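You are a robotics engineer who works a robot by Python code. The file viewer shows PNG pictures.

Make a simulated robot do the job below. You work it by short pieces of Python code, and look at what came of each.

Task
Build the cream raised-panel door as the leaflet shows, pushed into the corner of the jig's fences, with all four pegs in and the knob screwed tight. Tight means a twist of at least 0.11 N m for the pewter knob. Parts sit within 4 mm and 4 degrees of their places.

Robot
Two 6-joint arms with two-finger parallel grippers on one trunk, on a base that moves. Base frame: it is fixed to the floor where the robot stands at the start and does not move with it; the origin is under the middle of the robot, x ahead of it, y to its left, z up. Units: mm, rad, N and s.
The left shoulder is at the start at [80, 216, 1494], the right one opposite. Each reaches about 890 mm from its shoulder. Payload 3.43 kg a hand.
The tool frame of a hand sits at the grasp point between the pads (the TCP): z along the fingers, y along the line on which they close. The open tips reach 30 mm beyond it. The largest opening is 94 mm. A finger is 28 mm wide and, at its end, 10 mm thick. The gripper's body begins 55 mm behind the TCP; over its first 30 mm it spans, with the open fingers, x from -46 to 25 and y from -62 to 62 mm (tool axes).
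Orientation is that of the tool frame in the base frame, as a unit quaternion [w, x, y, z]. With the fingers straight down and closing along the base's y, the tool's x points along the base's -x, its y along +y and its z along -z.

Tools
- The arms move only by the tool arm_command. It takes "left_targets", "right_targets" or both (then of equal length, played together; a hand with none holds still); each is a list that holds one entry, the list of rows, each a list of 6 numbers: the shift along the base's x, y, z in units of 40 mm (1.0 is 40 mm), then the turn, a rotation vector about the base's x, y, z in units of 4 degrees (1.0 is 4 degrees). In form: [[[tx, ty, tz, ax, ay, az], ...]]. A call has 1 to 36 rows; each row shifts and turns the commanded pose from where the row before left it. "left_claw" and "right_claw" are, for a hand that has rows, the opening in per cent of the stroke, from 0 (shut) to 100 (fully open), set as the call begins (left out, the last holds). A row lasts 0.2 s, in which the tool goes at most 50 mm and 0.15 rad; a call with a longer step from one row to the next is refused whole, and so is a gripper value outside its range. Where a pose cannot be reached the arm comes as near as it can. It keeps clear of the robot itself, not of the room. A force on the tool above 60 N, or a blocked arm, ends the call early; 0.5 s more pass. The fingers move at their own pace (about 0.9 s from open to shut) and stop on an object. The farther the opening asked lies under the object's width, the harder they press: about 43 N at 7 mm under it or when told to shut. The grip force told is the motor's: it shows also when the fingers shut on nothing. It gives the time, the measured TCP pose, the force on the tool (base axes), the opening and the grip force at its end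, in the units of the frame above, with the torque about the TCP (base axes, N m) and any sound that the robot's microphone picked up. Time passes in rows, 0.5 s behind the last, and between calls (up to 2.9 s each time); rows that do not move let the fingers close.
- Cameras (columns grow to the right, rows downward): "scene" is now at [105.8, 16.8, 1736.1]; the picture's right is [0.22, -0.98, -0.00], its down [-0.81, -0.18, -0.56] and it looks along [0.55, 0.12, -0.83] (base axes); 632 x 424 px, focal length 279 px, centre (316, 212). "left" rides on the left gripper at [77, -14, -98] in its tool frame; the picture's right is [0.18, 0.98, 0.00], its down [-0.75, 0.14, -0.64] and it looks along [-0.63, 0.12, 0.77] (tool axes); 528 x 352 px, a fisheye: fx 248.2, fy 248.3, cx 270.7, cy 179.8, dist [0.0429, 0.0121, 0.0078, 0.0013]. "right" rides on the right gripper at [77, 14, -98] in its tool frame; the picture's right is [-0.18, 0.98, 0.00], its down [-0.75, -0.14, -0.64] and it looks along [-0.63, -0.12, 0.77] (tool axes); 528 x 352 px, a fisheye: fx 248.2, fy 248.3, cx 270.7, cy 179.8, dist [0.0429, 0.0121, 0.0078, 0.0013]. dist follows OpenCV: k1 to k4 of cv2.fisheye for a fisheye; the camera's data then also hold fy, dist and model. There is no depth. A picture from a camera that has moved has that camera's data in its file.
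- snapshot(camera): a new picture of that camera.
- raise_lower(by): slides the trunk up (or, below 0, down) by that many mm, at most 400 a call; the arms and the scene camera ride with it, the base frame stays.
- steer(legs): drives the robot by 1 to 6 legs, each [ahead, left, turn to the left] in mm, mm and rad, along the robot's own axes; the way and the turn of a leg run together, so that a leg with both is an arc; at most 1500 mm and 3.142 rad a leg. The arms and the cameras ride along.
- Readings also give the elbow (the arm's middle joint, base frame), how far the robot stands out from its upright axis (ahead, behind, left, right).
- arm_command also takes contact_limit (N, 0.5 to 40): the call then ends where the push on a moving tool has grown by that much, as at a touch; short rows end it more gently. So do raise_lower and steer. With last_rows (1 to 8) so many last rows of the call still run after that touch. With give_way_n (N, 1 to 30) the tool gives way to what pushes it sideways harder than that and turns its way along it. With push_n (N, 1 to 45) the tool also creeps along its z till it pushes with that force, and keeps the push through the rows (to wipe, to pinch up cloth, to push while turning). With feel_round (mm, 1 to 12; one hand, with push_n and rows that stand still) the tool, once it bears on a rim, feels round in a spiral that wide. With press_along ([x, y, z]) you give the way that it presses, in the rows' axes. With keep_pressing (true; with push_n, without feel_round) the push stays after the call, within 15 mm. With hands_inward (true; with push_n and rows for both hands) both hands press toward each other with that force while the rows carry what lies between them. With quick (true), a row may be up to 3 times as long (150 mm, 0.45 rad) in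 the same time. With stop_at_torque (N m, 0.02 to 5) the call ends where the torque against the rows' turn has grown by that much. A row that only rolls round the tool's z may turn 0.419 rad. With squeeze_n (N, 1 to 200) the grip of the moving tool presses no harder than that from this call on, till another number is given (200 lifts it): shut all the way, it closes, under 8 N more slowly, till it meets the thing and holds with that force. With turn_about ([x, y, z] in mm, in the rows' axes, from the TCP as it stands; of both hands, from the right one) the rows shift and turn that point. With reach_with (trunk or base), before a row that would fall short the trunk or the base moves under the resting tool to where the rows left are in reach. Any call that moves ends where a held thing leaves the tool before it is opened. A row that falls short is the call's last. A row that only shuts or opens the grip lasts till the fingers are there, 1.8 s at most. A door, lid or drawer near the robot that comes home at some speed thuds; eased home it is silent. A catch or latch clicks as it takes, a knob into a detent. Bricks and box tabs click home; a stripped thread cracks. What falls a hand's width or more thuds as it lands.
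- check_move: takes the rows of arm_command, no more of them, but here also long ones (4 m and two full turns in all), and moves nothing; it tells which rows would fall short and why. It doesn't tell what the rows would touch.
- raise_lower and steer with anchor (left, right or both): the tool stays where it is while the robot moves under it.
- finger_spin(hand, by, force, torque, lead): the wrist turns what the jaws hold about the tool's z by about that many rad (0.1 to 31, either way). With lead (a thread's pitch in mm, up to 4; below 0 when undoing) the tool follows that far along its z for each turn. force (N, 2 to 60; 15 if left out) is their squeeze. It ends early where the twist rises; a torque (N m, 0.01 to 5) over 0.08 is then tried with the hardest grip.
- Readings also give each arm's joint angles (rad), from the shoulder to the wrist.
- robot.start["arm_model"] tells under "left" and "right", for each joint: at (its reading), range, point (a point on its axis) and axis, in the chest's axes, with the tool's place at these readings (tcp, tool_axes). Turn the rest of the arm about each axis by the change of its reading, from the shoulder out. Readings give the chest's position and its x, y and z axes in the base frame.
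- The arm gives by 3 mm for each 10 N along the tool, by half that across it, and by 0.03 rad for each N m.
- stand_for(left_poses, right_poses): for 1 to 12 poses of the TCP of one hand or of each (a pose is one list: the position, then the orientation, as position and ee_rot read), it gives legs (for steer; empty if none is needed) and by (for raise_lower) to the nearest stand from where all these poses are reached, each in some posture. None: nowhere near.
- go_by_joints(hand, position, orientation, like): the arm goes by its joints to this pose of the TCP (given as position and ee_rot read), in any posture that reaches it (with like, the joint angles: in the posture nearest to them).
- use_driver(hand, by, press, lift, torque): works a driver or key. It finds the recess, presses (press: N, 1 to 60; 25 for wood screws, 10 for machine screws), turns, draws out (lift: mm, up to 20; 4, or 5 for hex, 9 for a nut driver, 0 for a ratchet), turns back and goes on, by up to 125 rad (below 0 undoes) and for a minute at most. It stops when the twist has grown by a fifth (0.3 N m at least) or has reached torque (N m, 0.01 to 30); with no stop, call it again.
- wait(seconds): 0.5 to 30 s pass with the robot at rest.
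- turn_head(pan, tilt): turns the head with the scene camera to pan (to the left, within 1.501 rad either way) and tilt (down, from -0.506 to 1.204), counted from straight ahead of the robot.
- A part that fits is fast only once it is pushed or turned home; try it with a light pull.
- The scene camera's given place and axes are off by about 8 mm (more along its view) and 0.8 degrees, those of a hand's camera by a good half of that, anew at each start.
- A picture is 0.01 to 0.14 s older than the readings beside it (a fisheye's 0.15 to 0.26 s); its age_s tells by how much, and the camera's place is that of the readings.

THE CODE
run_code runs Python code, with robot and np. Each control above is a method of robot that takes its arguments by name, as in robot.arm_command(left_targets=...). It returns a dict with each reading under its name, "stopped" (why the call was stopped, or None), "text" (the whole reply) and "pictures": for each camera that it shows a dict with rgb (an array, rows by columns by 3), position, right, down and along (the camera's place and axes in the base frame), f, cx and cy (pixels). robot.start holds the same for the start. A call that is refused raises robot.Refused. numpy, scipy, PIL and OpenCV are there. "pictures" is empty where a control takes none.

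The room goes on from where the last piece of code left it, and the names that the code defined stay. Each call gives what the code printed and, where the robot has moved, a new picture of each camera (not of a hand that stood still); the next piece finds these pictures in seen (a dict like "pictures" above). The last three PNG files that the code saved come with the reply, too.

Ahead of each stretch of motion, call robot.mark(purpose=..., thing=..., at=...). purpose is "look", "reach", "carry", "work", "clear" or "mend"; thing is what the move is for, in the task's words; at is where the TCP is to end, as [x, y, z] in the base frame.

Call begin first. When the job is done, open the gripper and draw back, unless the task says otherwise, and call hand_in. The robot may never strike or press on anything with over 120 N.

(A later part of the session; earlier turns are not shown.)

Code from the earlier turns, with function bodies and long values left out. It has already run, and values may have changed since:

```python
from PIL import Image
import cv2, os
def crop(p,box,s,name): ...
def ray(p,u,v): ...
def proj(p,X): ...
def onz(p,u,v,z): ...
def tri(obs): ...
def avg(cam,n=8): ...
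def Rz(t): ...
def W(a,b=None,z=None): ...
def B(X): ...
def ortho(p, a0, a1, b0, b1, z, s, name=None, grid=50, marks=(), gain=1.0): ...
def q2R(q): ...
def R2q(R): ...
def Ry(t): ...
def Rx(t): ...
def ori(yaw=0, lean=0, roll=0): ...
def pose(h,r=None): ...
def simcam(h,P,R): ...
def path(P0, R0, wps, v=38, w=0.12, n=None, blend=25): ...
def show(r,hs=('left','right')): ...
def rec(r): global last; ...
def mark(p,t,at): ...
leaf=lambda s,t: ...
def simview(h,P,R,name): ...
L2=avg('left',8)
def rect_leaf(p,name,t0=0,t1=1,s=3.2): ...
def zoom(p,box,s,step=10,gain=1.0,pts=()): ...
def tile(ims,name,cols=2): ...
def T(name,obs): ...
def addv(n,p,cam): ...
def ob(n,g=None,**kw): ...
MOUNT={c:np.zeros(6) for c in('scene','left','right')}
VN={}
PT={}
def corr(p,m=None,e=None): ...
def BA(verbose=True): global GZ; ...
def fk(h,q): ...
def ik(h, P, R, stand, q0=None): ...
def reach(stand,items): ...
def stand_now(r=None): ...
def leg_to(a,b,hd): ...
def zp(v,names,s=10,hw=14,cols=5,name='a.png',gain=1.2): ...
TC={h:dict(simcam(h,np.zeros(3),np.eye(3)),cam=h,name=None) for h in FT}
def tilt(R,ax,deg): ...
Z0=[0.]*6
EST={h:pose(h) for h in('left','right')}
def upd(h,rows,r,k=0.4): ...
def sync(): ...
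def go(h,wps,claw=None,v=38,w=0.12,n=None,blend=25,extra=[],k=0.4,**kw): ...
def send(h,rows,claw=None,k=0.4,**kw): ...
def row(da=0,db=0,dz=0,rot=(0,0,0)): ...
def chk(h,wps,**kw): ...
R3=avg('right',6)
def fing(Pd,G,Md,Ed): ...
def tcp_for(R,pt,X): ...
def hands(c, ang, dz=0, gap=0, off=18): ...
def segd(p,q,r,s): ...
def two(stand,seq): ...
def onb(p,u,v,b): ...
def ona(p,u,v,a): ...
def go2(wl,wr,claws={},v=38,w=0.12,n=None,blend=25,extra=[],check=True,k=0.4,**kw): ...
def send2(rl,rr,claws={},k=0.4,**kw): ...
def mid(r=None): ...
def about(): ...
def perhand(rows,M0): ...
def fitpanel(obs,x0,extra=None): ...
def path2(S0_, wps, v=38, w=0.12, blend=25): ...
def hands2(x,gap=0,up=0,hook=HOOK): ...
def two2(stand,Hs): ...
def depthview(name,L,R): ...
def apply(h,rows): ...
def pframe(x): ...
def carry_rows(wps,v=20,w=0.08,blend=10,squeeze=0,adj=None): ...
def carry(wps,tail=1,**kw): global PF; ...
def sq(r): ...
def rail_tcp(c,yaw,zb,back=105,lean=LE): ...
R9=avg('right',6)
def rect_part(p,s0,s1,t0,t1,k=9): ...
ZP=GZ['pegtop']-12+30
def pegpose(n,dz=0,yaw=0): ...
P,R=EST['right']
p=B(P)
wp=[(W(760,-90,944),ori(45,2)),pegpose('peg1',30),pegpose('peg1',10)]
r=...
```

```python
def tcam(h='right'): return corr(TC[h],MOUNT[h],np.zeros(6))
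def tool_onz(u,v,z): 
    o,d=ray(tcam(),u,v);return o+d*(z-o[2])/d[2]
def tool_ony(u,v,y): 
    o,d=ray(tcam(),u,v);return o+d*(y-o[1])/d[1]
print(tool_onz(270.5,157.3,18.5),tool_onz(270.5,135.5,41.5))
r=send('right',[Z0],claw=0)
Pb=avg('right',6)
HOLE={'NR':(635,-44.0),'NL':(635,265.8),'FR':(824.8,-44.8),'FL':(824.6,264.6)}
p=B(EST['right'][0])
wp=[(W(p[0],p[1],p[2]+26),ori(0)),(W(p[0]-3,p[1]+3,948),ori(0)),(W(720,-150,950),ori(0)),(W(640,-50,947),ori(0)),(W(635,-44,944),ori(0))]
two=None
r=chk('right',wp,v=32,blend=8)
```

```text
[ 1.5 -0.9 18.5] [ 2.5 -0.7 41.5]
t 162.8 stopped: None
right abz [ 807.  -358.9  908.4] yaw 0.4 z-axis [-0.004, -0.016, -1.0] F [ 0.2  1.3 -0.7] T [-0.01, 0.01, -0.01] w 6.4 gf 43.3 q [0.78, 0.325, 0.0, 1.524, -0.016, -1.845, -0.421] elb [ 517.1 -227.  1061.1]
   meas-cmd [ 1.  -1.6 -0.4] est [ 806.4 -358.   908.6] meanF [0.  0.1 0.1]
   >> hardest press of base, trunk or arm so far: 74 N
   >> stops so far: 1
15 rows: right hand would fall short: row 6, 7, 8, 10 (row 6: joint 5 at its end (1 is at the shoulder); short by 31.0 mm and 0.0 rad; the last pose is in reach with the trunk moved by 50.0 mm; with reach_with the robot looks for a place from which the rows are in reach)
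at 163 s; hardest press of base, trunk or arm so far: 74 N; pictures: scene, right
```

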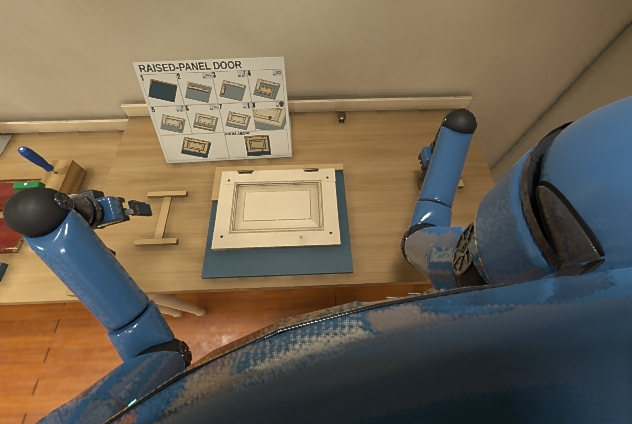

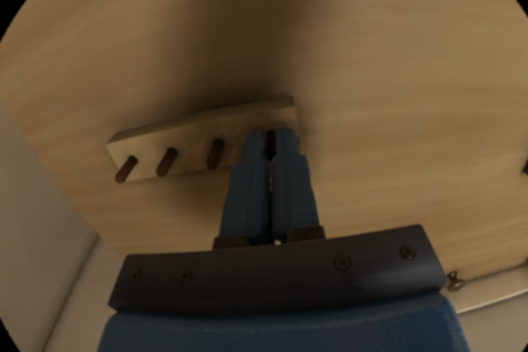

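```python
mark('carry','peg',W(635,-44,925))
e0=EST['right']
r=rec(robot.raise_lower(by=42));sync();show(r,['right']);print(r['chest position'])
EST['right']=(.5*(EST['right'][0]+e0[0]+[0,0,42]),EST['right'][1])
wp=[(W(720,-150,952),ori(0)),(W(638,-48,949),ori(0)),(W(636.5,-44,946),ori(0))]
r=chk('right',wp,v=34,blend=10)
if 'every row' in r['text']:
    r=go('right',wp,v=34,blend=10,extra=[Z0,Z0,Z0],k=.6)
    Pc=avg('right',8)
    tile([zoom(Pb,(240,100,300,170),10,5,2.2),zoom(Pc,(240,100,300,170),10,5,1.5)],'a.png')
```

```text
t 164.0 stopped: None
right abz [ 808.2 -357.3  949.7] yaw 0.4 z-axis [-0.006, -0.016, -1.0] F [0.1 1.6 0.3] T [-0.0, -0.01, -0.01] w 6.4 gf 42.5 q [0.782, 0.325, 0.0, 1.524, -0.016, -1.845, -0.422] elb [ 518.1 -227.7 1102.9]
[223.5, 51.2, 1434.2]
13 rows: every row is in reach
t 167.2 stopped: None
right abz [637.9 -44.2 947.1] yaw -0.3 z-axis [-0.0, -0.004, -1.0] F [-0.6  0.4  0. ] T [-0.0, -0.01, -0.01] w 6.4 gf 43.2 q [-0.08, -0.173, 0.0, 2.112, -0.003, -1.941, 0.452] elb [ 359.9 -180.6 1072.9]
   meas-cmd [ 1.4 -0.2  1.1] est [637.3 -44.1 946.7] meanF [-0.3  0.1  0.1]
   >> hardest press of base, trunk or arm so far: 74 N
   >> stops so far: 1
at 167 s; hardest press of base, trunk or arm so far: 74 N; pictures: scene, right, left, a.png
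```

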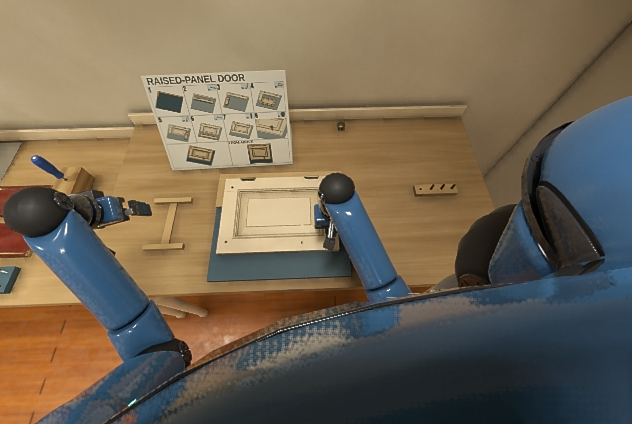

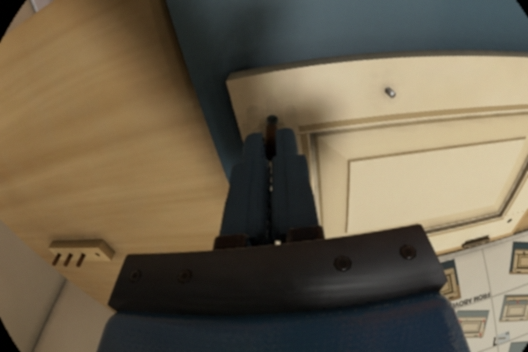

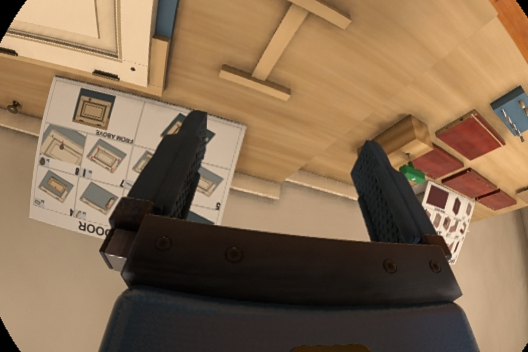

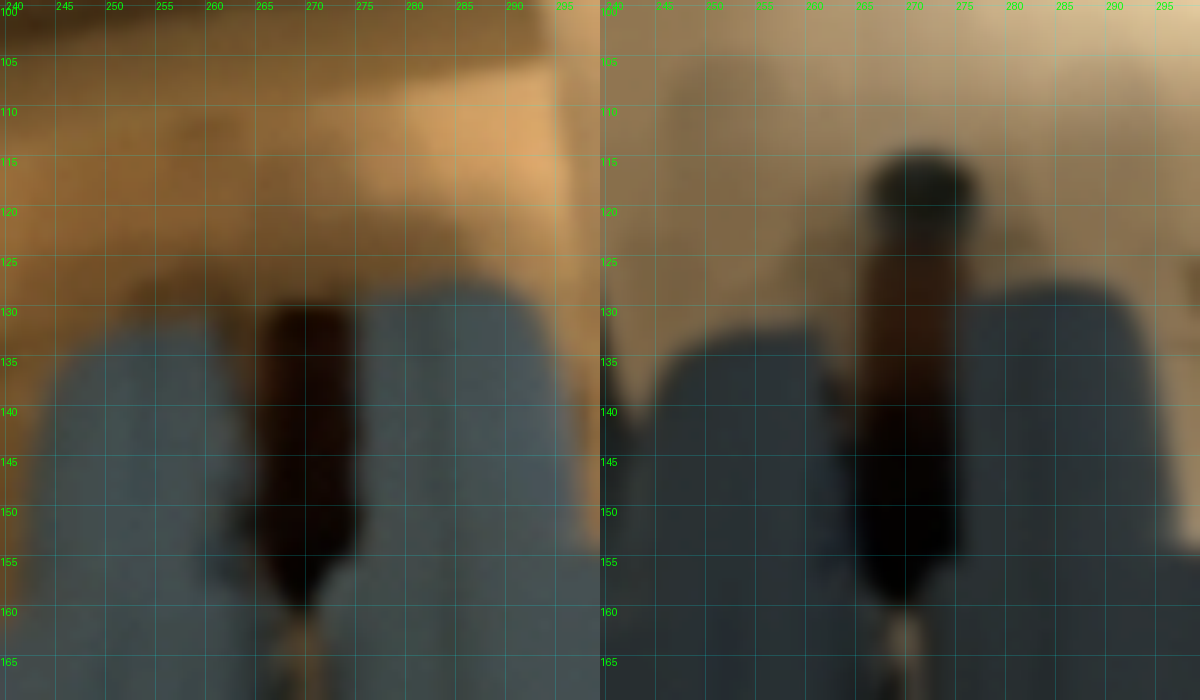

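```python
print('hole',[tool_onz(271.6,119.2,z) for z in(63.5,65,66.5)],'near edge',tool_onz(271.6,114.3,65))
print('peg at block, near edge',tool_onz(270.3,129.5,41.1),' top far edge',tool_onz(269.5,160.5,18.2))
print('peg bottom near edge',[tool_onz(271,122.3,z) for z in(50,53,56)])
addv('Pc',Pc,'right')
ortho(corr(Pc),590,680,-80,70,882,8,'a.png',grid=10,gain=1.3)
```

```text
hole [array([ 3.2,  0.2, 63.5]), array([ 2.5,  0.1, 65. ]), array([ 1.7, -0. , 66.5])] near edge [ 6.3  0.8 65. ]
peg at block, near edge [ 7.1  0.  41.1]  top far edge [-0.4 -1.8 18.2]
peg bottom near edge [array([ 7.5,  0.5, 50. ]), array([ 6.1,  0.3, 53. ]), array([ 4.6,  0. , 56. ])]
at 167 s; hardest press of base, trunk or arm so far: 74 N; pictures: a.png
```

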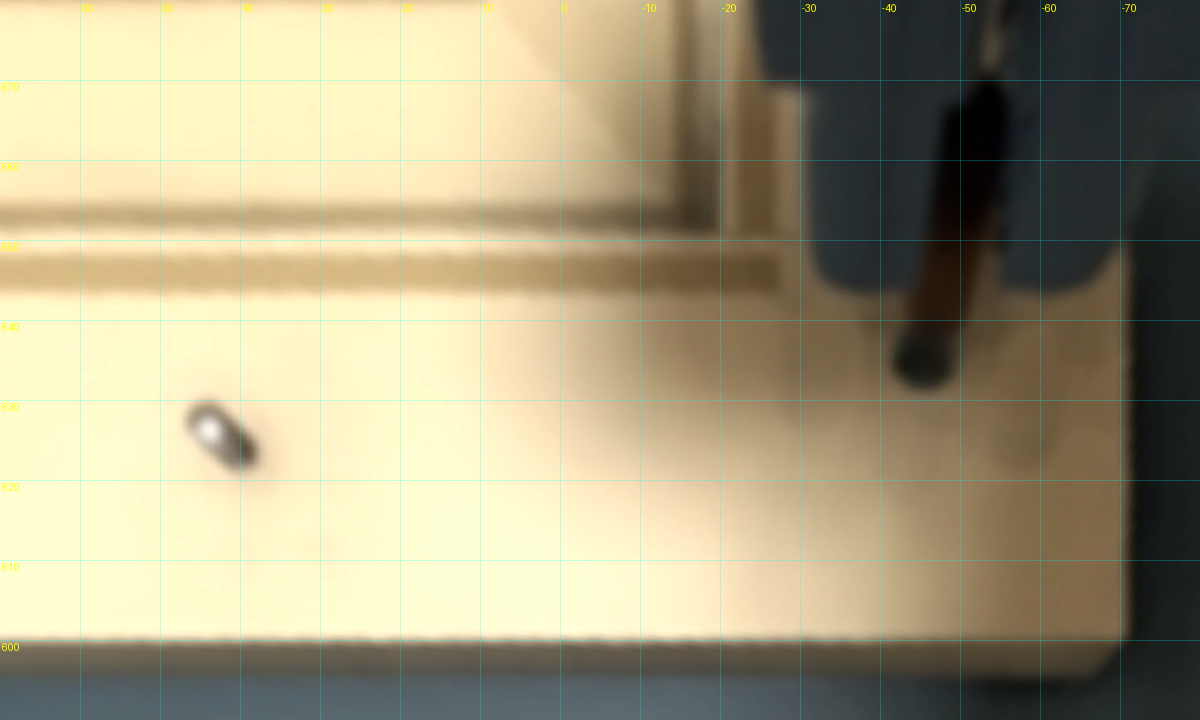

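```python
mark('work','peg',W(637.5,-43.5,915))
rows=[row(dz=-3,db=.4),row(dz=-3,db=.3),row(dz=-3)]+[row(dz=-1.5)]*18
r=send('right',rows,contact_limit=6,k=1)
```

```text
t 171.7 stopped: stopped in row 20 (right hand): the force on the tool changed by as much as was asked; the commanded pose now lies on the row's line, as far along as the tool got
right abz [636.1 -42.4 916.9] yaw -0.3 z-axis [-0.0, -0.004, -1.0] F [ 0.5 -1.3  0.1] T [0.0, 0.0, -0.03] w 6.4 gf 42.8 q [-0.087, -0.19, 0.0, 2.032, -0.003, -1.841, 0.459] elb [ 353.5 -180.7 1071.3]
   meas-cmd [-1.2  1.   6.2] est [636.1 -42.4 916.9] meanF None
   >> hardest press of base, trunk or arm so far: 74 N
   >> stops so far: 1
   >> stopped in row 20 (right hand): the force on the tool changed by as much as was asked; the commanded pose now lies on the row's line, as far along as the tool got
at 172 s; hardest press of base, trunk or arm so far: 74 N; pictures: scene, right
```

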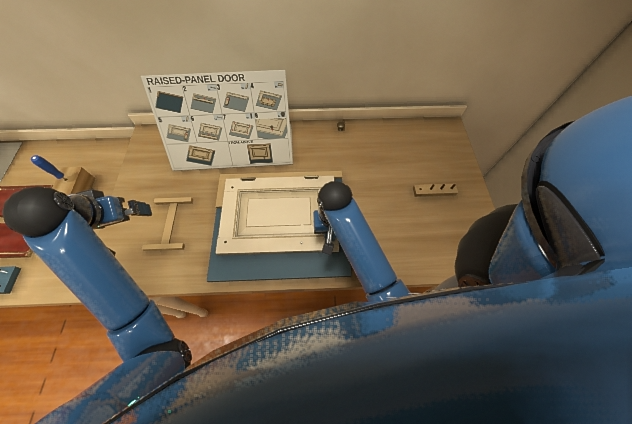

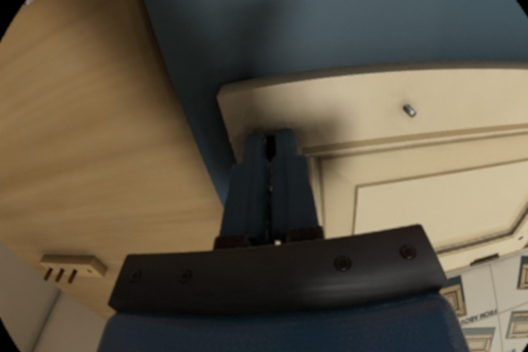

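```python
Pd=avg('right',6)
r=send('right',[row(dz=-1.5)]*9,contact_limit=25,k=1)
Pe=avg('right',6)
tile([zoom(Pd,(200,70,420,170),5,10,1.4),zoom(Pe,(200,70,420,170),5,10,1.4)],'a.png',1)
```

```text
t 173.8 stopped: None
right abz [635.6 -43.2 912.6] yaw -0.3 z-axis [0.006, -0.005, -1.0] F [-0.2 -3.3 22.2] T [-0.14, 0.1, 0.0] w 6.4 gf 42.8 q [-0.091, -0.188, 0.0, 2.011, -0.007, -1.824, 0.463] elb [ 349.3 -182.4 1074.3]
   meas-cmd [-0.6 -0.8  9.2] est [635.6 -43.2 912.6] meanF None
   >> hardest press of base, trunk or arm so far: 74 N
   >> stops so far: 1
at 174 s; hardest press of base, trunk or arm so far: 74 N; pictures: scene, right, a.png
```

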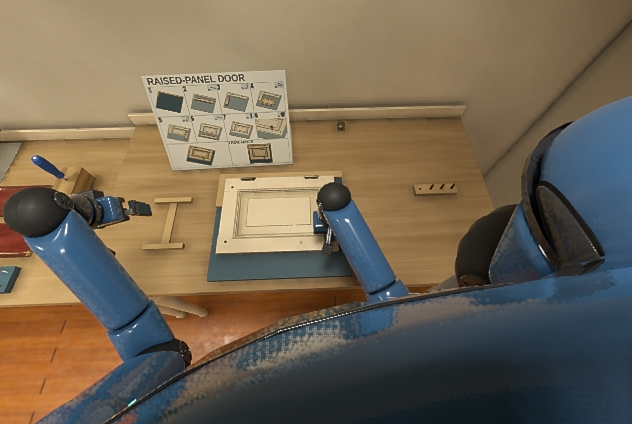

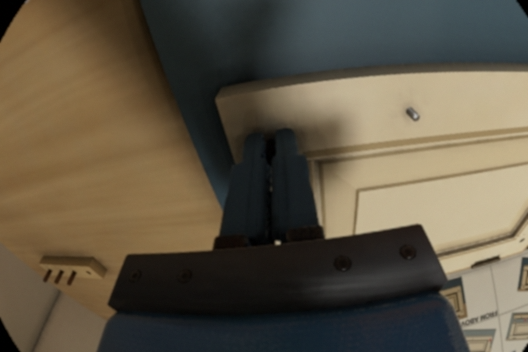

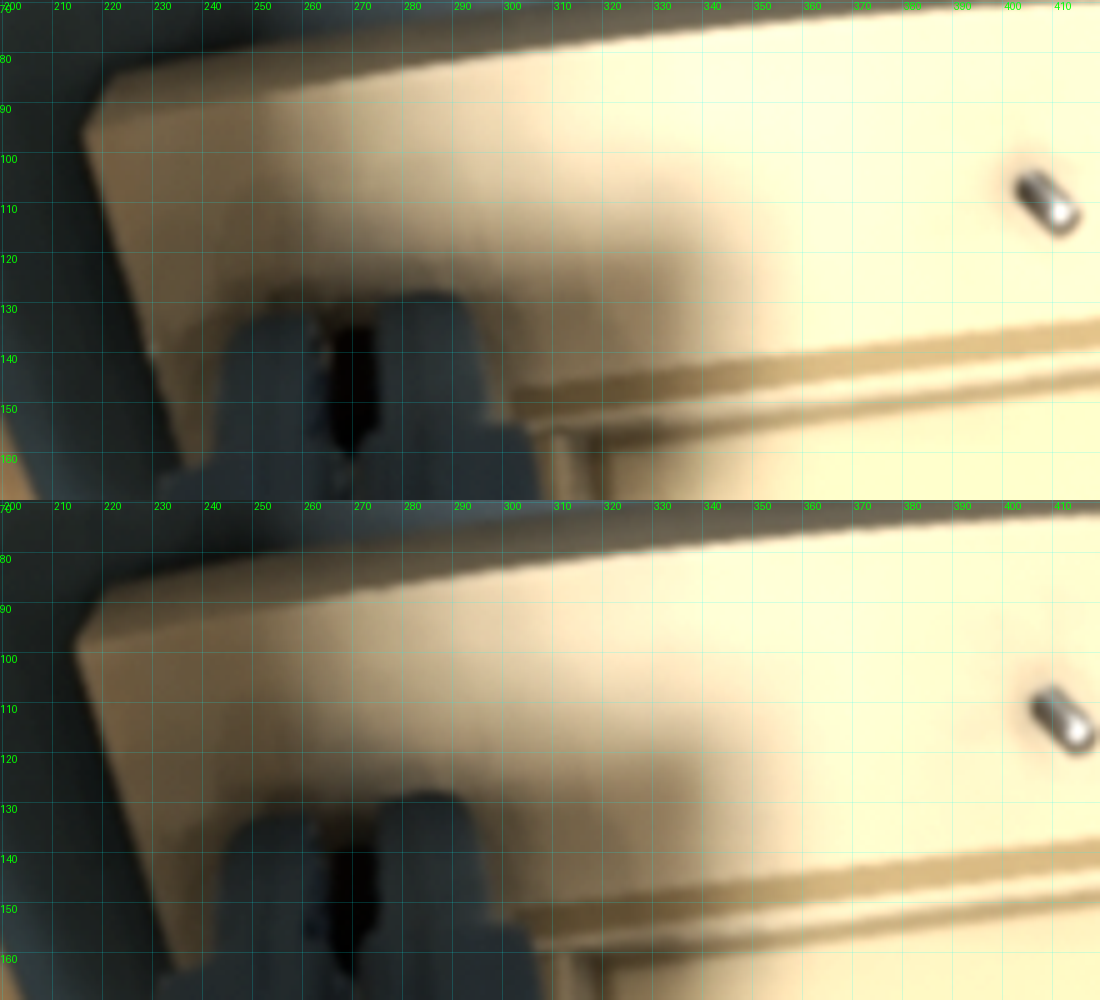

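```python
mark('clear','peg',W(636,-43,942))
r=send('right',[row(dz=5),row(dz=5),Z0],claw=24,k=1)
def fetch(n,via):
    p=B(EST['right'][0])
    wp=[(W(p[0],p[1],940),ori(0))]+via+[pegpose(n,32),pegpose(n,10)]
    wp=[(P+(W(-1.5,0,0) if i>=len(wp)-2 else 0),R) for i,(P,R) in enumerate(wp)]
    c=chk('right',wp,v=38,blend=10)
    if 'every row' not in c['text']:return None
    mark('reach','peg',pegpose(n)[0])
    r=go('right',wp,v=38,blend=10,extra=[row(dz=-5),row(dz=-3),row(dz=-2),Z0,Z0],k=.6)
    Pa=avg('right',6);zoom(Pa,(220,110,330,190),8,5,gain=1.8,pts=[W(PT[n])]).save('a.png');return Pa
Pa=fetch('peg2',[(W(720,-170,946),ori(0))])
S18=avg('scene',10);addv('S18',S18,'scene');ortho(corr(S18),570,880,-110,320,882,3.3,'b.png',grid=10)
```

```text
t 174.7 stopped: None
right abz [636.  -40.6 912.3] yaw -0.3 z-axis [0.004, -0.004, -1.0] F [-0.3  0.6 -0.2] T [-0.01, 0.01, -0.01] w 22.6 gf 0.4 q [-0.096, -0.19, 0.0, 2.016, -0.007, -1.827, 0.466] elb [ 349.3 -182.4 1074.3]
   meas-cmd [  0.4   2.6 -10.3] est [636.  -40.6 912.3] meanF None
   >> hardest press of base, trunk or arm so far: 74 N
   >> stops so far: 1
14 rows: every row is in reach
t 178.6 stopped: None
right abz [ 803.7 -393.9  909.5] yaw -0.2 z-axis [-0.002, 0.002, -1.0] F [-0.1 -0.5 -0.1] T [-0.01, 0.0, -0.02] w 22.6 gf 0.2 q [0.862, 0.351, 0.0, 1.356, 0.0, -1.707, -0.489] elb [ 518.  -243.7 1110.4]
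   meas-cmd [ 0.5 -1.6  1. ] est [ 803.6 -393.3  909.1] meanF [-0.4 -0.6 -0. ]
   >> hardest press of base, trunk or arm so far: 74 N
   >> stops so far: 1
at 179 s; hardest press of base, trunk or arm so far: 74 N; pictures: scene, right, a.png, b.png
```

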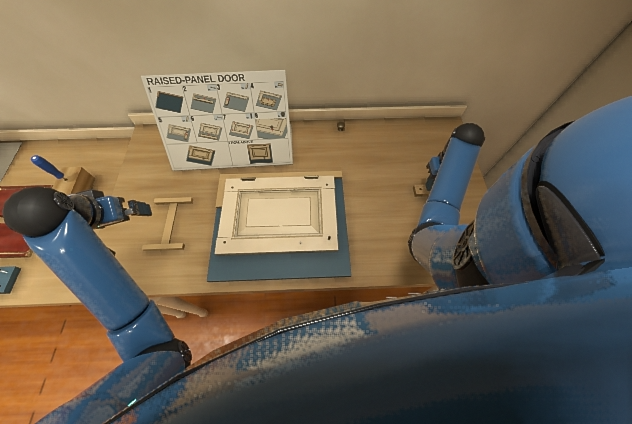

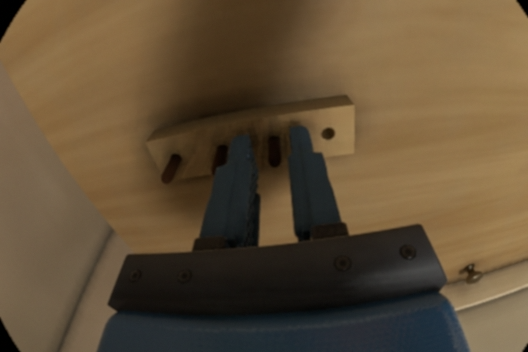

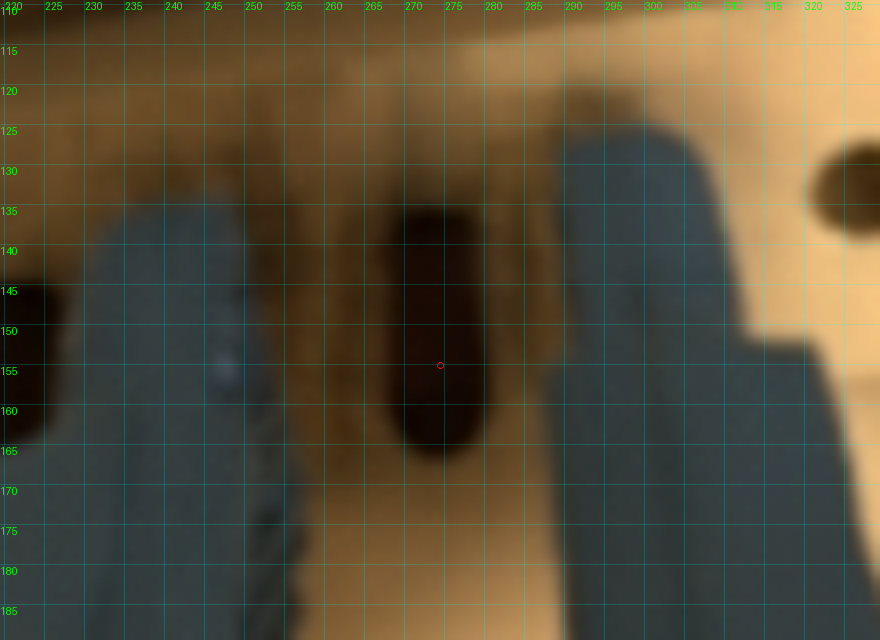

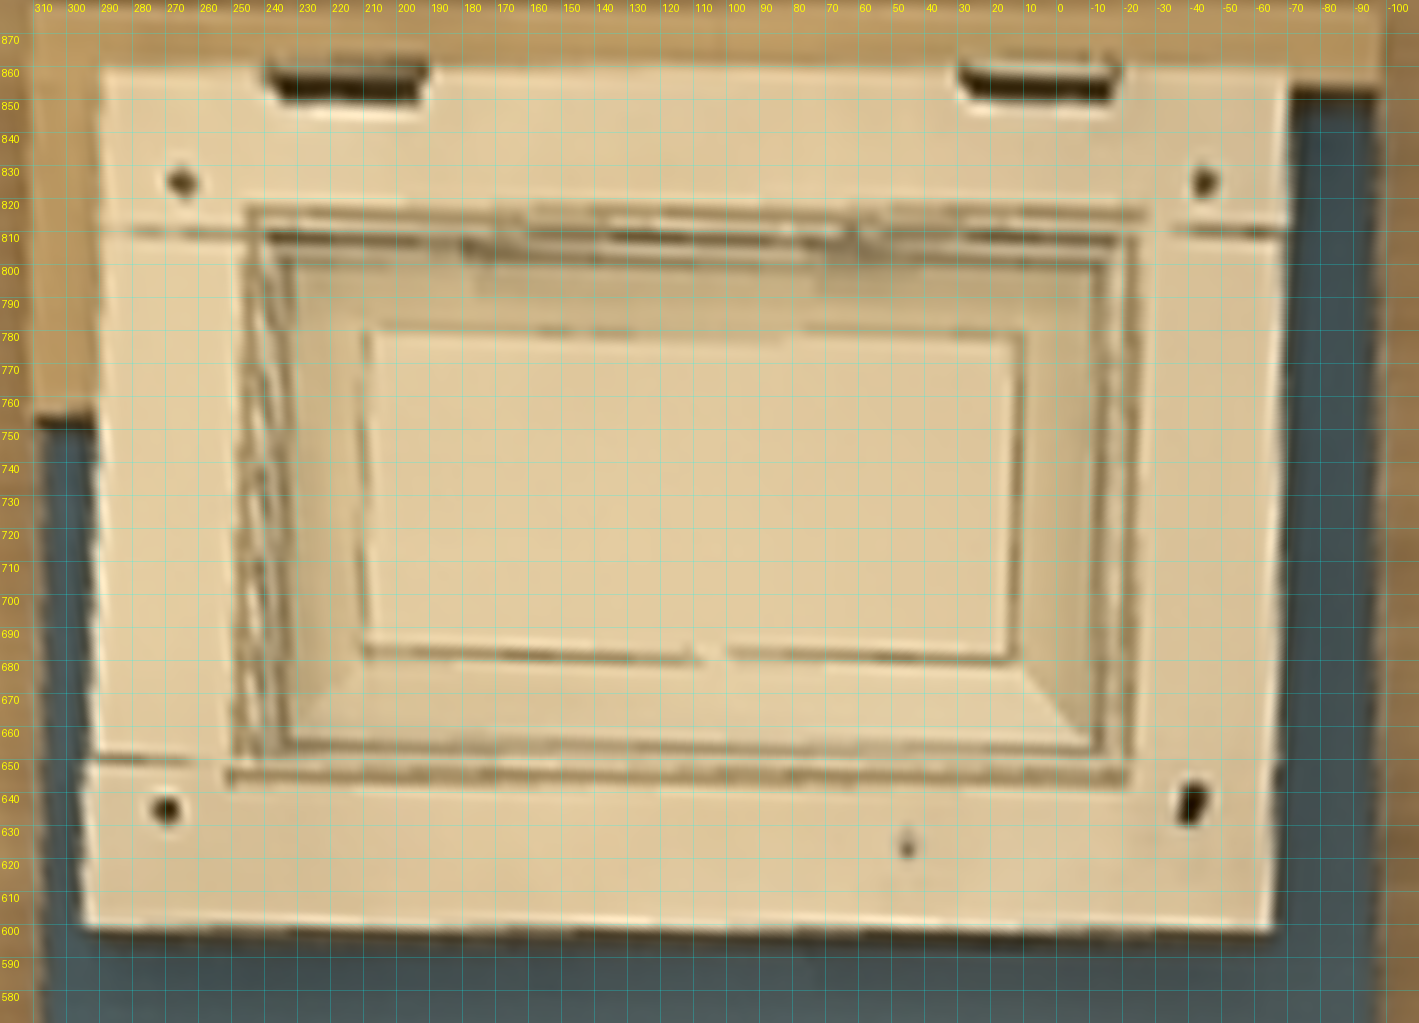

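```python
def take_and_hover(db,via,hole,z=946):
    r=send('right',[row(db=db),Z0,Z0],claw=0)
    Pb=avg('right',6)
    p=B(EST['right'][0])
    wp=[(W(p[0],p[1],p[2]+22),ori(0)),(W(p[0],p[1]+4,956),ori(0))]+via+[(W(hole[0]+1,hole[1]-3,z+6),ori(0)),(W(hole[0],hole[1],z),ori(0))]
    c=chk('right',wp,v=34,blend=7)
    if 'every row' not in c['text']:return Pb,None
    mark('carry','peg',W(hole[0],hole[1],917))
    r=go('right',wp,v=34,blend=7,extra=[Z0,Z0,Z0],k=.6)
    Pc=avg('right',8)
    tile([zoom(Pb,(240,100,300,175),10,5,2.2),zoom(Pc,(240,100,300,175),10,5,1.5)],'a.png');return Pb,Pc
Pb,Pc=take_and_hover(2.0,[(W(745,-60,958),ori(0))],(634.5,269))
```

```text
t 179.4 stopped: None
right abz [ 803.6 -393.1  909.7] yaw -0.2 z-axis [-0.002, 0.002, -1.0] F [-0.6  0.   0.1] T [-0.04, 0.03, -0.03] w 6.1 gf 43.4 q [0.859, 0.349, 0.0, 1.356, 0.0, -1.705, -0.487] elb [ 518.  -243.7 1110.4]
   meas-cmd [ 0.1 -1.8  0.6] est [ 803.6 -392.   909.3] meanF [-0.1 -0.3 -0.2]
   >> hardest press of base, trunk or arm so far: 74 N
   >> stops so far: 1
24 rows: every row is in reach
t 184.8 stopped: None
right abz [633.7 269.4 947.6] yaw 0.1 z-axis [0.0, 0.0, -1.0] F [ 0.2  0.8 -0.4] T [-0.05, 0.01, 0.01] w 6.1 gf 43.3 q [-0.681, 0.433, 0.0, 1.349, 0.0, -1.78, 1.044] elb [ 474.6   -5.2 1122. ]
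   meas-cmd [-0.8  0.4  1.6] est [634.  269.3 947. ] meanF [ 0.   0.3 -0.1]
   >> hardest press of base, trunk or arm so far: 74 N
   >> stops so far: 1
at 185 s; hardest press of base, trunk or arm so far: 74 N; pictures: scene, right, a.png
```

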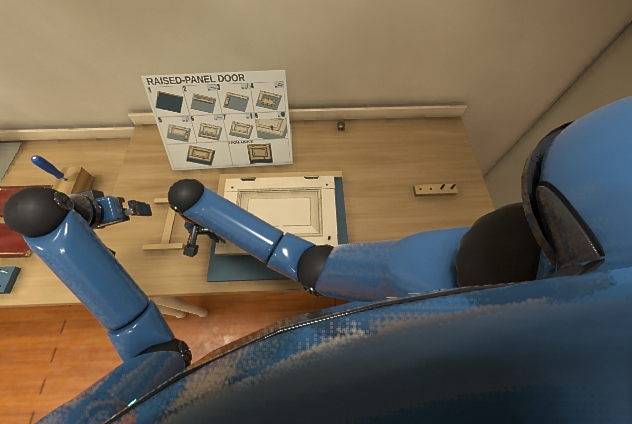

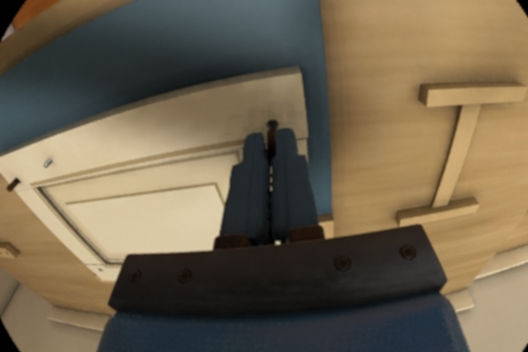

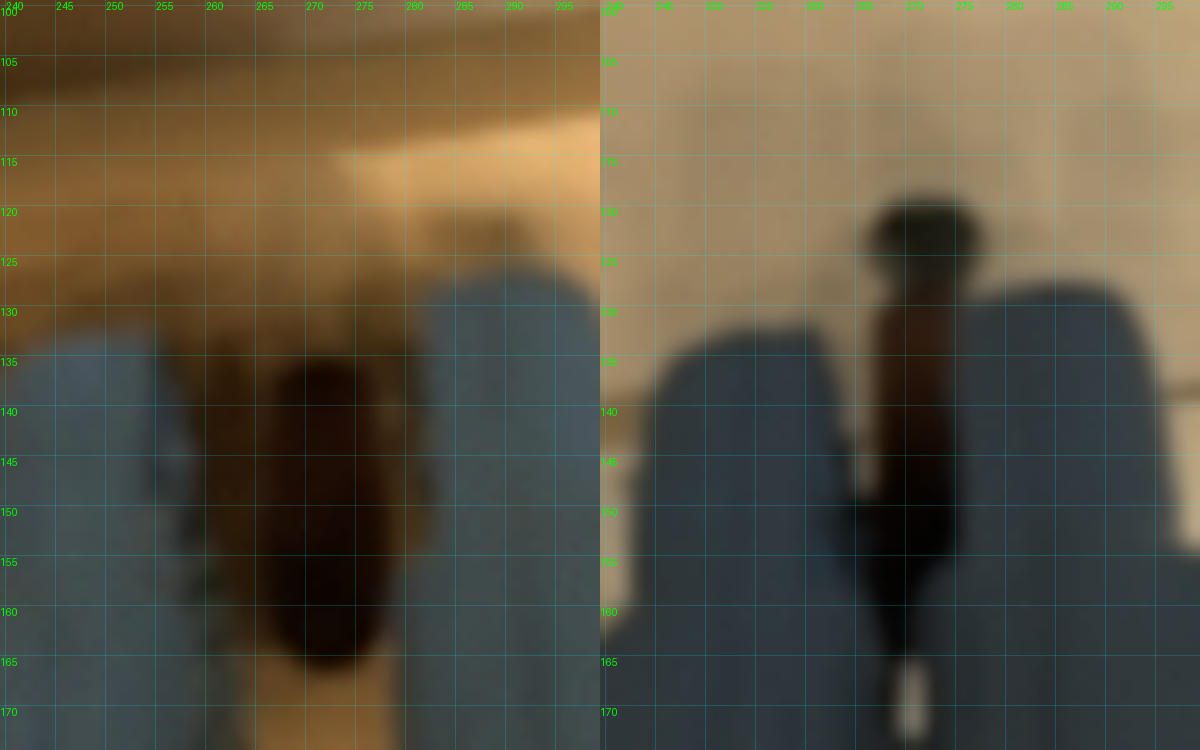

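```python
def insert(da=0,db=0.6,first=9):
    rows=[row(dz=-first/3,db=db/2,da=da/2),row(dz=-first/3,db=db/2,da=da/2),row(dz=-first/3)]+[row(dz=-1.5)]*6+[row(dz=-2.5)]*4+[row(dz=-1.2)]*9
    return send('right',rows,contact_limit=6,k=1)
mark('work','peg',W(634,269.5,917))
r=insert(-0.2,0.6)
S19=avg('scene',10);addv('S19',S19,'scene')
```

```text
t 188.7 stopped: stopped in row 17 (right hand): the force on the tool changed by as much as was asked; the commanded pose now lies on the row's line, as far along as the tool got
right abz [634.3 268.7 917.1] yaw 0.2 z-axis [-0.005, -0.01, -1.0] F [-2.4 -2.2  0.3] T [-0.09, 0.11, -0.02] w 6.1 gf 42.6 q [-0.677, 0.436, 0.0, 1.248, 0.002, -1.691, 1.04] elb [ 473.5   -7.1 1123.8]
   meas-cmd [ 0.5 -1.2  8.9] est [634.3 268.7 917.1] meanF None
   >> hardest press of base, trunk or arm so far: 74 N
   >> stops so far: 1
   >> stopped in row 17 (right hand): the force on the tool changed by as much as was asked; the commanded pose now lies on the row's line, as far along as the tool got
at 189 s; hardest press of base, trunk or arm so far: 74 N; pictures: scene, right
```

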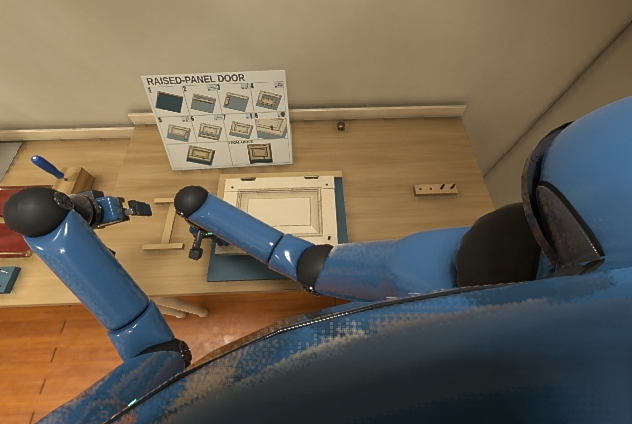

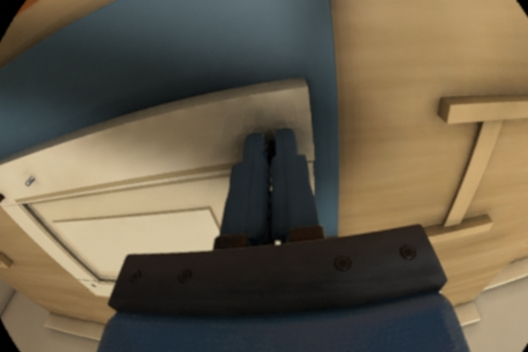

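```python
mark('mend','knob stile',W(635,264.5,917))
r=send('right',[row(db=-1.3)]*5+[Z0,Z0],contact_limit=12,k=1)
S20=avg('scene',10);addv('S20',S20,'scene')
def edges(S,name):
    im=ortho(corr(S),580,880,-110,320,882,3.3,name,grid=10)
edges(S20,'a.png')
Pf=avg('right',6);addv('Pf',Pf,'right');ortho(corr(Pf),590,720,230,330,882,6,'b.png',grid=10,gain=1.3)
```

```text
t 190.2 stopped: None
right abz [635.6 264.1 916.6] yaw 0.3 z-axis [-0.004, 0.0, -1.0] F [0.5 2.5 0.8] T [0.11, 0.01, 0.01] w 6.1 gf 43.0 q [-0.67, 0.414, 0.0, 1.283, 0.003, -1.696, 1.035] elb [ 471.7  -11.1 1118.3]
   meas-cmd [ 1.3  1.9 -0.5] est [635.6 264.1 916.6] meanF [-0.3  1.8  0.5]
   >> hardest press of base, trunk or arm so far: 74 N
   >> stops so far: 1
at 191 s; hardest press of base, trunk or arm so far: 74 N; pictures: scene, right, a.png, b.png
```

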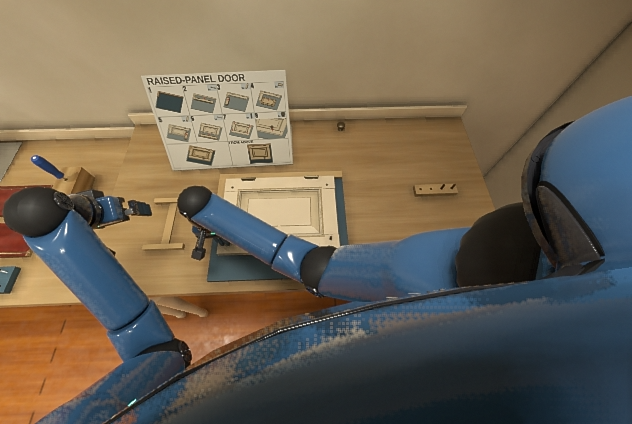

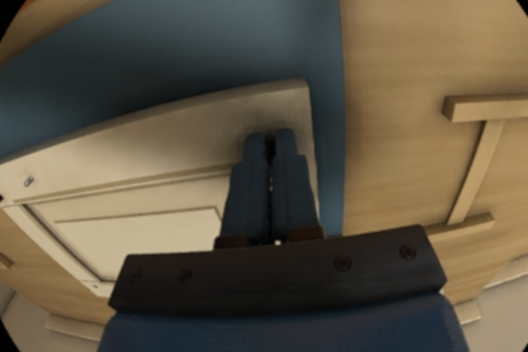

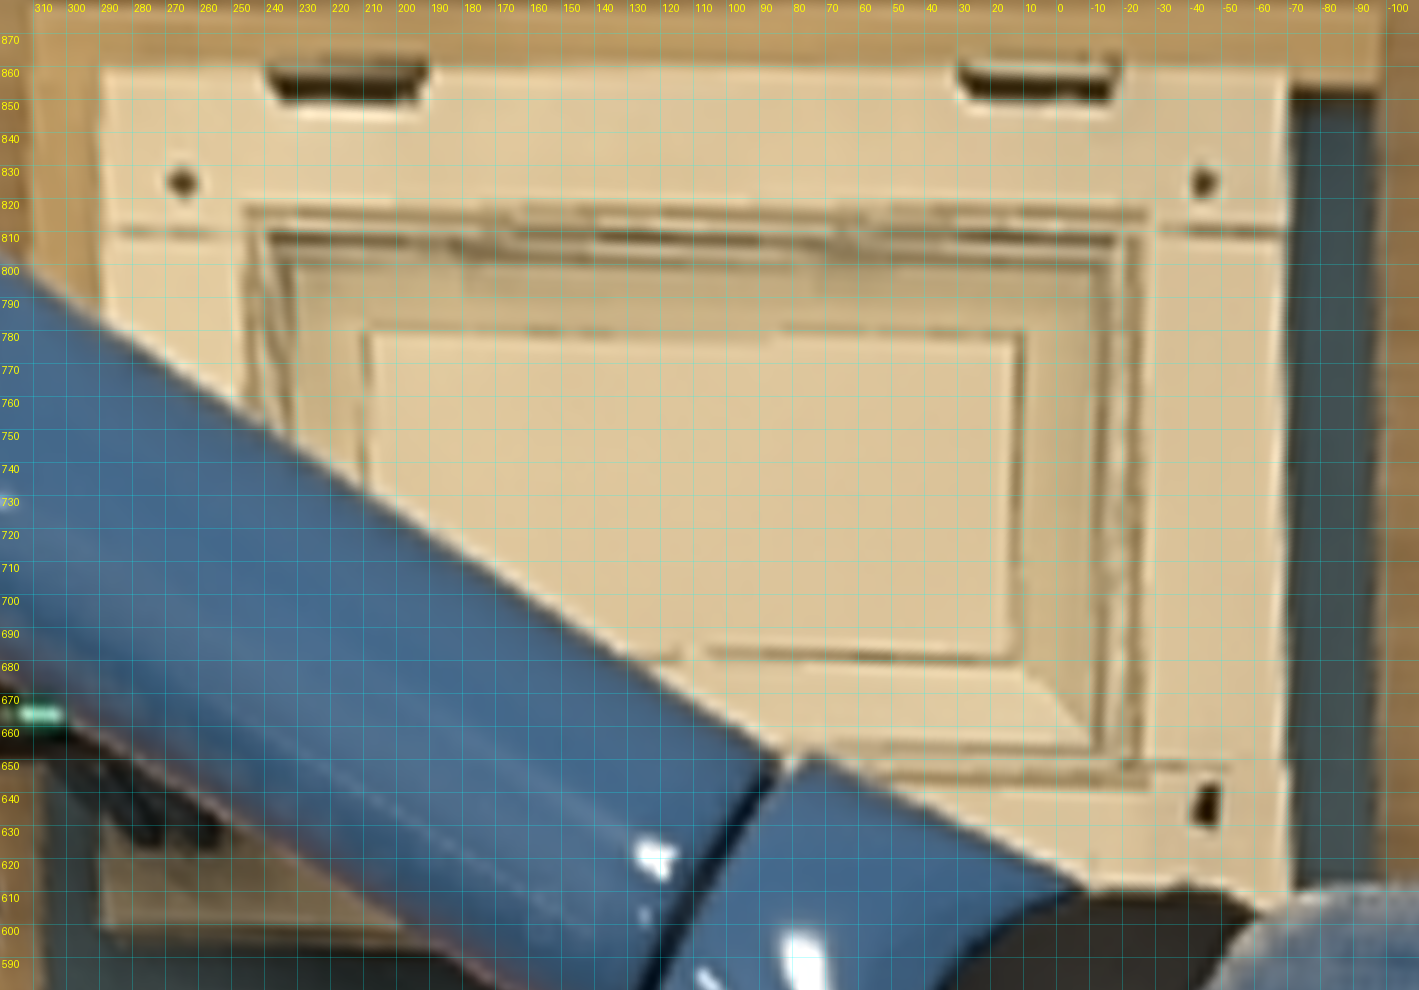

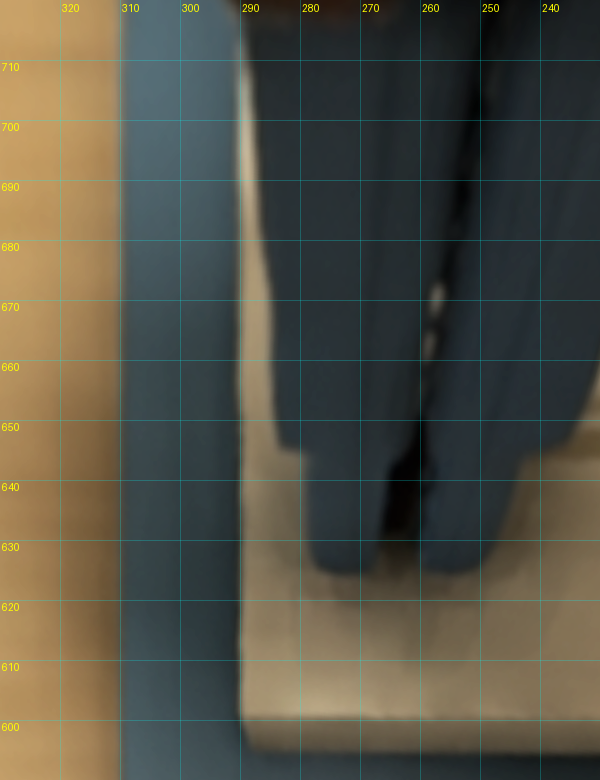

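```python
mark('clear','peg',W(635.5,264.5,940))
r=send('right',[row(db=.8),Z0,Z0],claw=24,k=1)
Pa=fetch('peg3',[(W(750,-60,946),ori(0))])
print(B(EST['right'][0]))
```

```text
t 192.3 stopped: None
right abz [635.8 264.  916.3] yaw 0.3 z-axis [-0.004, 0.0, -1.0] F [ 0.2  0.1 -0.5] T [0.03, 0.04, 0.01] w 22.4 gf 0.0 q [-0.67, 0.415, 0.0, 1.279, 0.003, -1.696, 1.035] elb [ 471.7  -11.1 1118.3]
   meas-cmd [ 0.2 -0.9 -0.3] est [635.8 264.  916.3] meanF [0.6 0.1 0.4]
   >> hardest press of base, trunk or arm so far: 74 N
   >> stops so far: 1
23 rows: every row is in reach
t 198.0 stopped: None
right abz [ 802.3 -429.8  909.8] yaw -0.2 z-axis [0.004, -0.0, -1.0] F [ 0.2 -0.5  0.9] T [-0.03, 0.01, 0.0] w 22.4 gf 0.1 q [0.929, 0.4, 0.0, 1.283, 0.003, -1.677, -0.555] elb [ 531.  -262.2 1116.9]
   meas-cmd [-0.9 -1.9  1.3] est [ 802.7 -429.   909.3] meanF [ 0.3  0.1 -0.1]
   >> hardest press of base, trunk or arm so far: 74 N
   >> stops so far: 1
[ 802.7 -429.   909.3]
at 198 s; hardest press of base, trunk or arm so far: 74 N; pictures: scene, right, a.png
```

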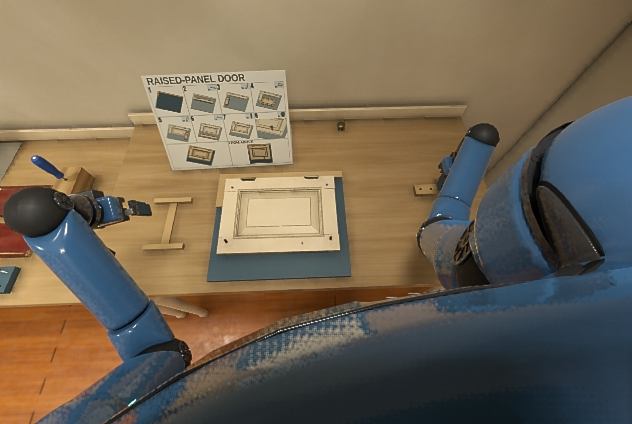

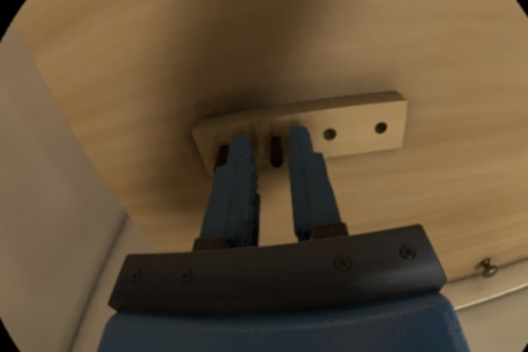

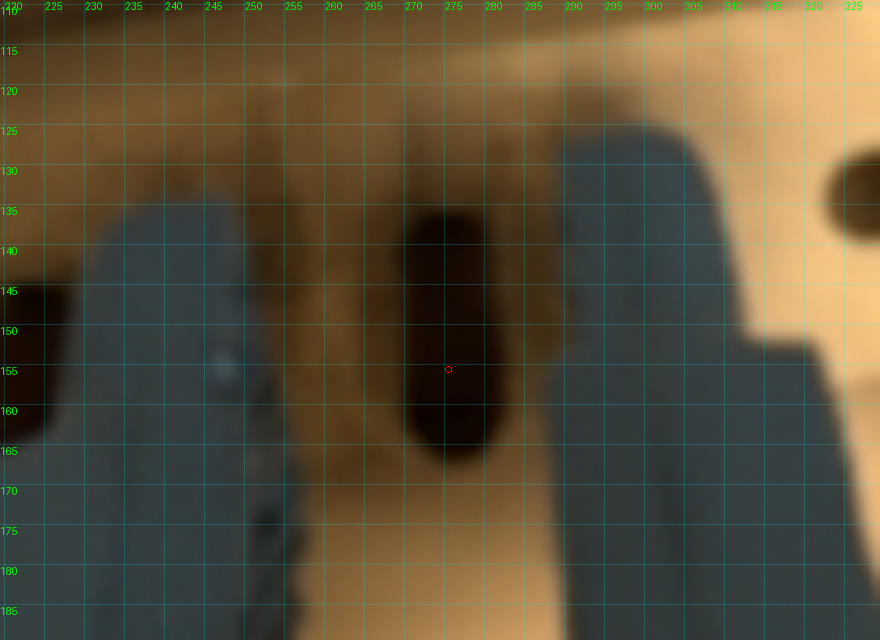

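```python
Pb,Pc=take_and_hover(3.4,[],(824.3,-44.8))
```

```text
t 198.7 stopped: None
right abz [ 802.  -427.7  908.9] yaw -0.2 z-axis [0.004, -0.002, -1.0] F [-0.1 -1.1 -0.3] T [-0.02, 0.01, -0.02] w 6.4 gf 42.6 q [0.922, 0.394, 0.0, 1.288, 0.002, -1.679, -0.55] elb [ 531.3 -256.2 1115.5]
   meas-cmd [-0.6 -2.1 -0.4] est [ 802.4 -426.4  909.1] meanF [-0.3 -0.6  0.5]
   >> hardest press of base, trunk or arm so far: 74 N
   >> stops so far: 1
15 rows: every row is in reach
t 202.4 stopped: None
right abz [823.5 -45.1 946.1] yaw -0.2 z-axis [0.004, -0.0, -1.0] F [ 0.1 -0.   0.1] T [0.01, 0.01, -0.01] w 6.4 gf 42.8 q [0.096, 0.298, 0.0, 1.548, -0.002, -1.841, 0.276] elb [ 518.8 -129.5 1101.2]
   meas-cmd [-0.8 -0.3  0.1] est [823.8 -45.  946.1] meanF [ 0.   0.1 -0.3]
   >> hardest press of base, trunk or arm so far: 74 N
   >> stops so far: 1
at 202 s; hardest press of base, trunk or arm so far: 74 N; pictures: scene, right, a.png
```

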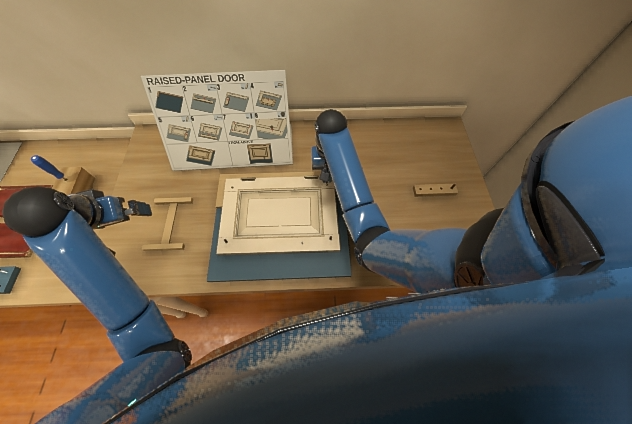

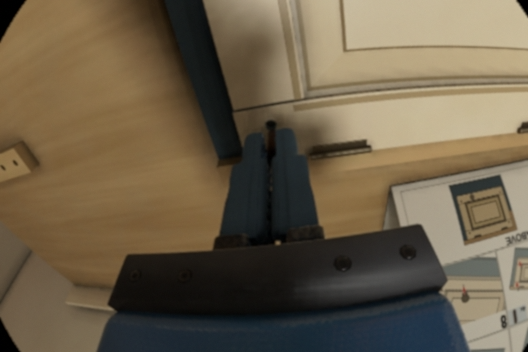

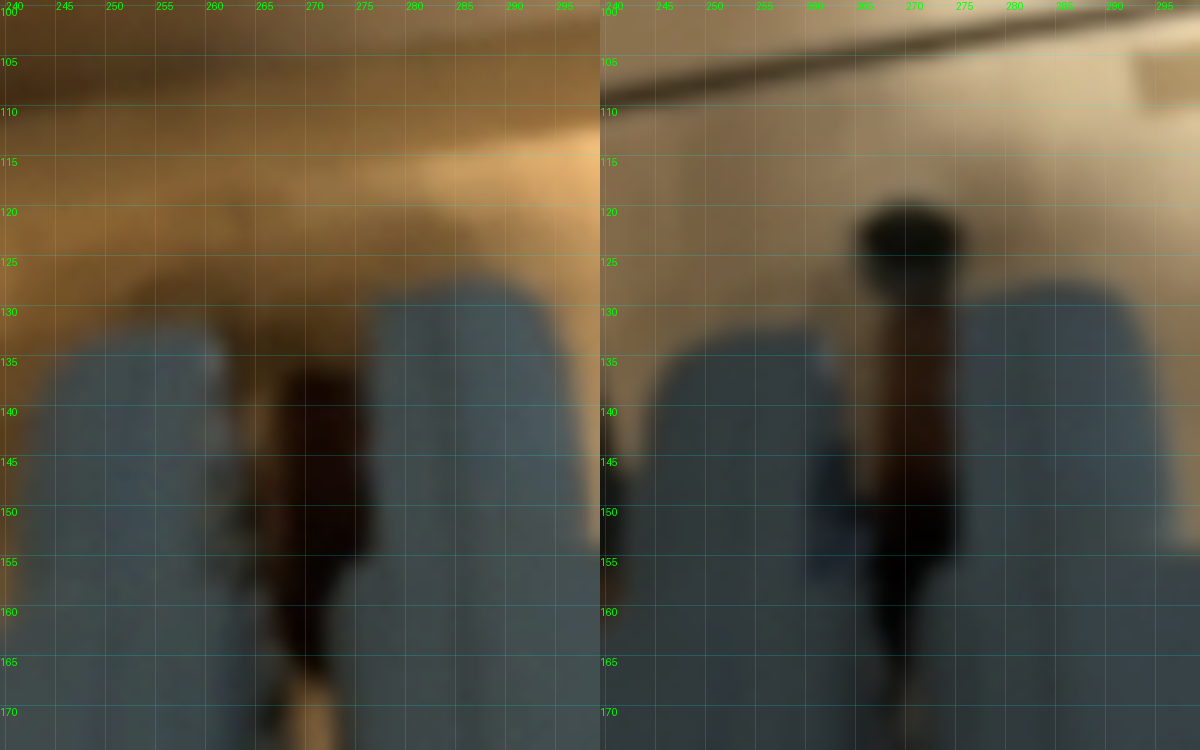

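```python
mark('work','peg',W(823,-45.4,917))
r=insert(-0.8,-0.4,first=8)
```

```text
t 204.7 stopped: stopped in row 9 (right hand): the force on the tool changed by as much as was asked; the commanded pose now lies on the row's line, as far along as the tool got
right abz [822.4 -44.4 934.1] yaw -0.3 z-axis [0.006, -0.005, -1.0] F [ 0.6 -2.1 -1.6] T [-0.14, -0.01, 0.02] w 6.4 gf 43.0 q [0.094, 0.293, 0.0, 1.515, -0.005, -1.806, 0.278] elb [ 518.2 -128.4 1098.6]
   meas-cmd [-0.6  0.9 25.8] est [822.4 -44.4 934.1] meanF None
   >> hardest press of base, trunk or arm so far: 74 N
   >> stops so far: 1
   >> stopped in row 9 (right hand): the force on the tool changed by as much as was asked; the commanded pose now lies on the row's line, as far along as the tool got
at 205 s; hardest press of base, trunk or arm so far: 74 N; pictures: scene, right
```

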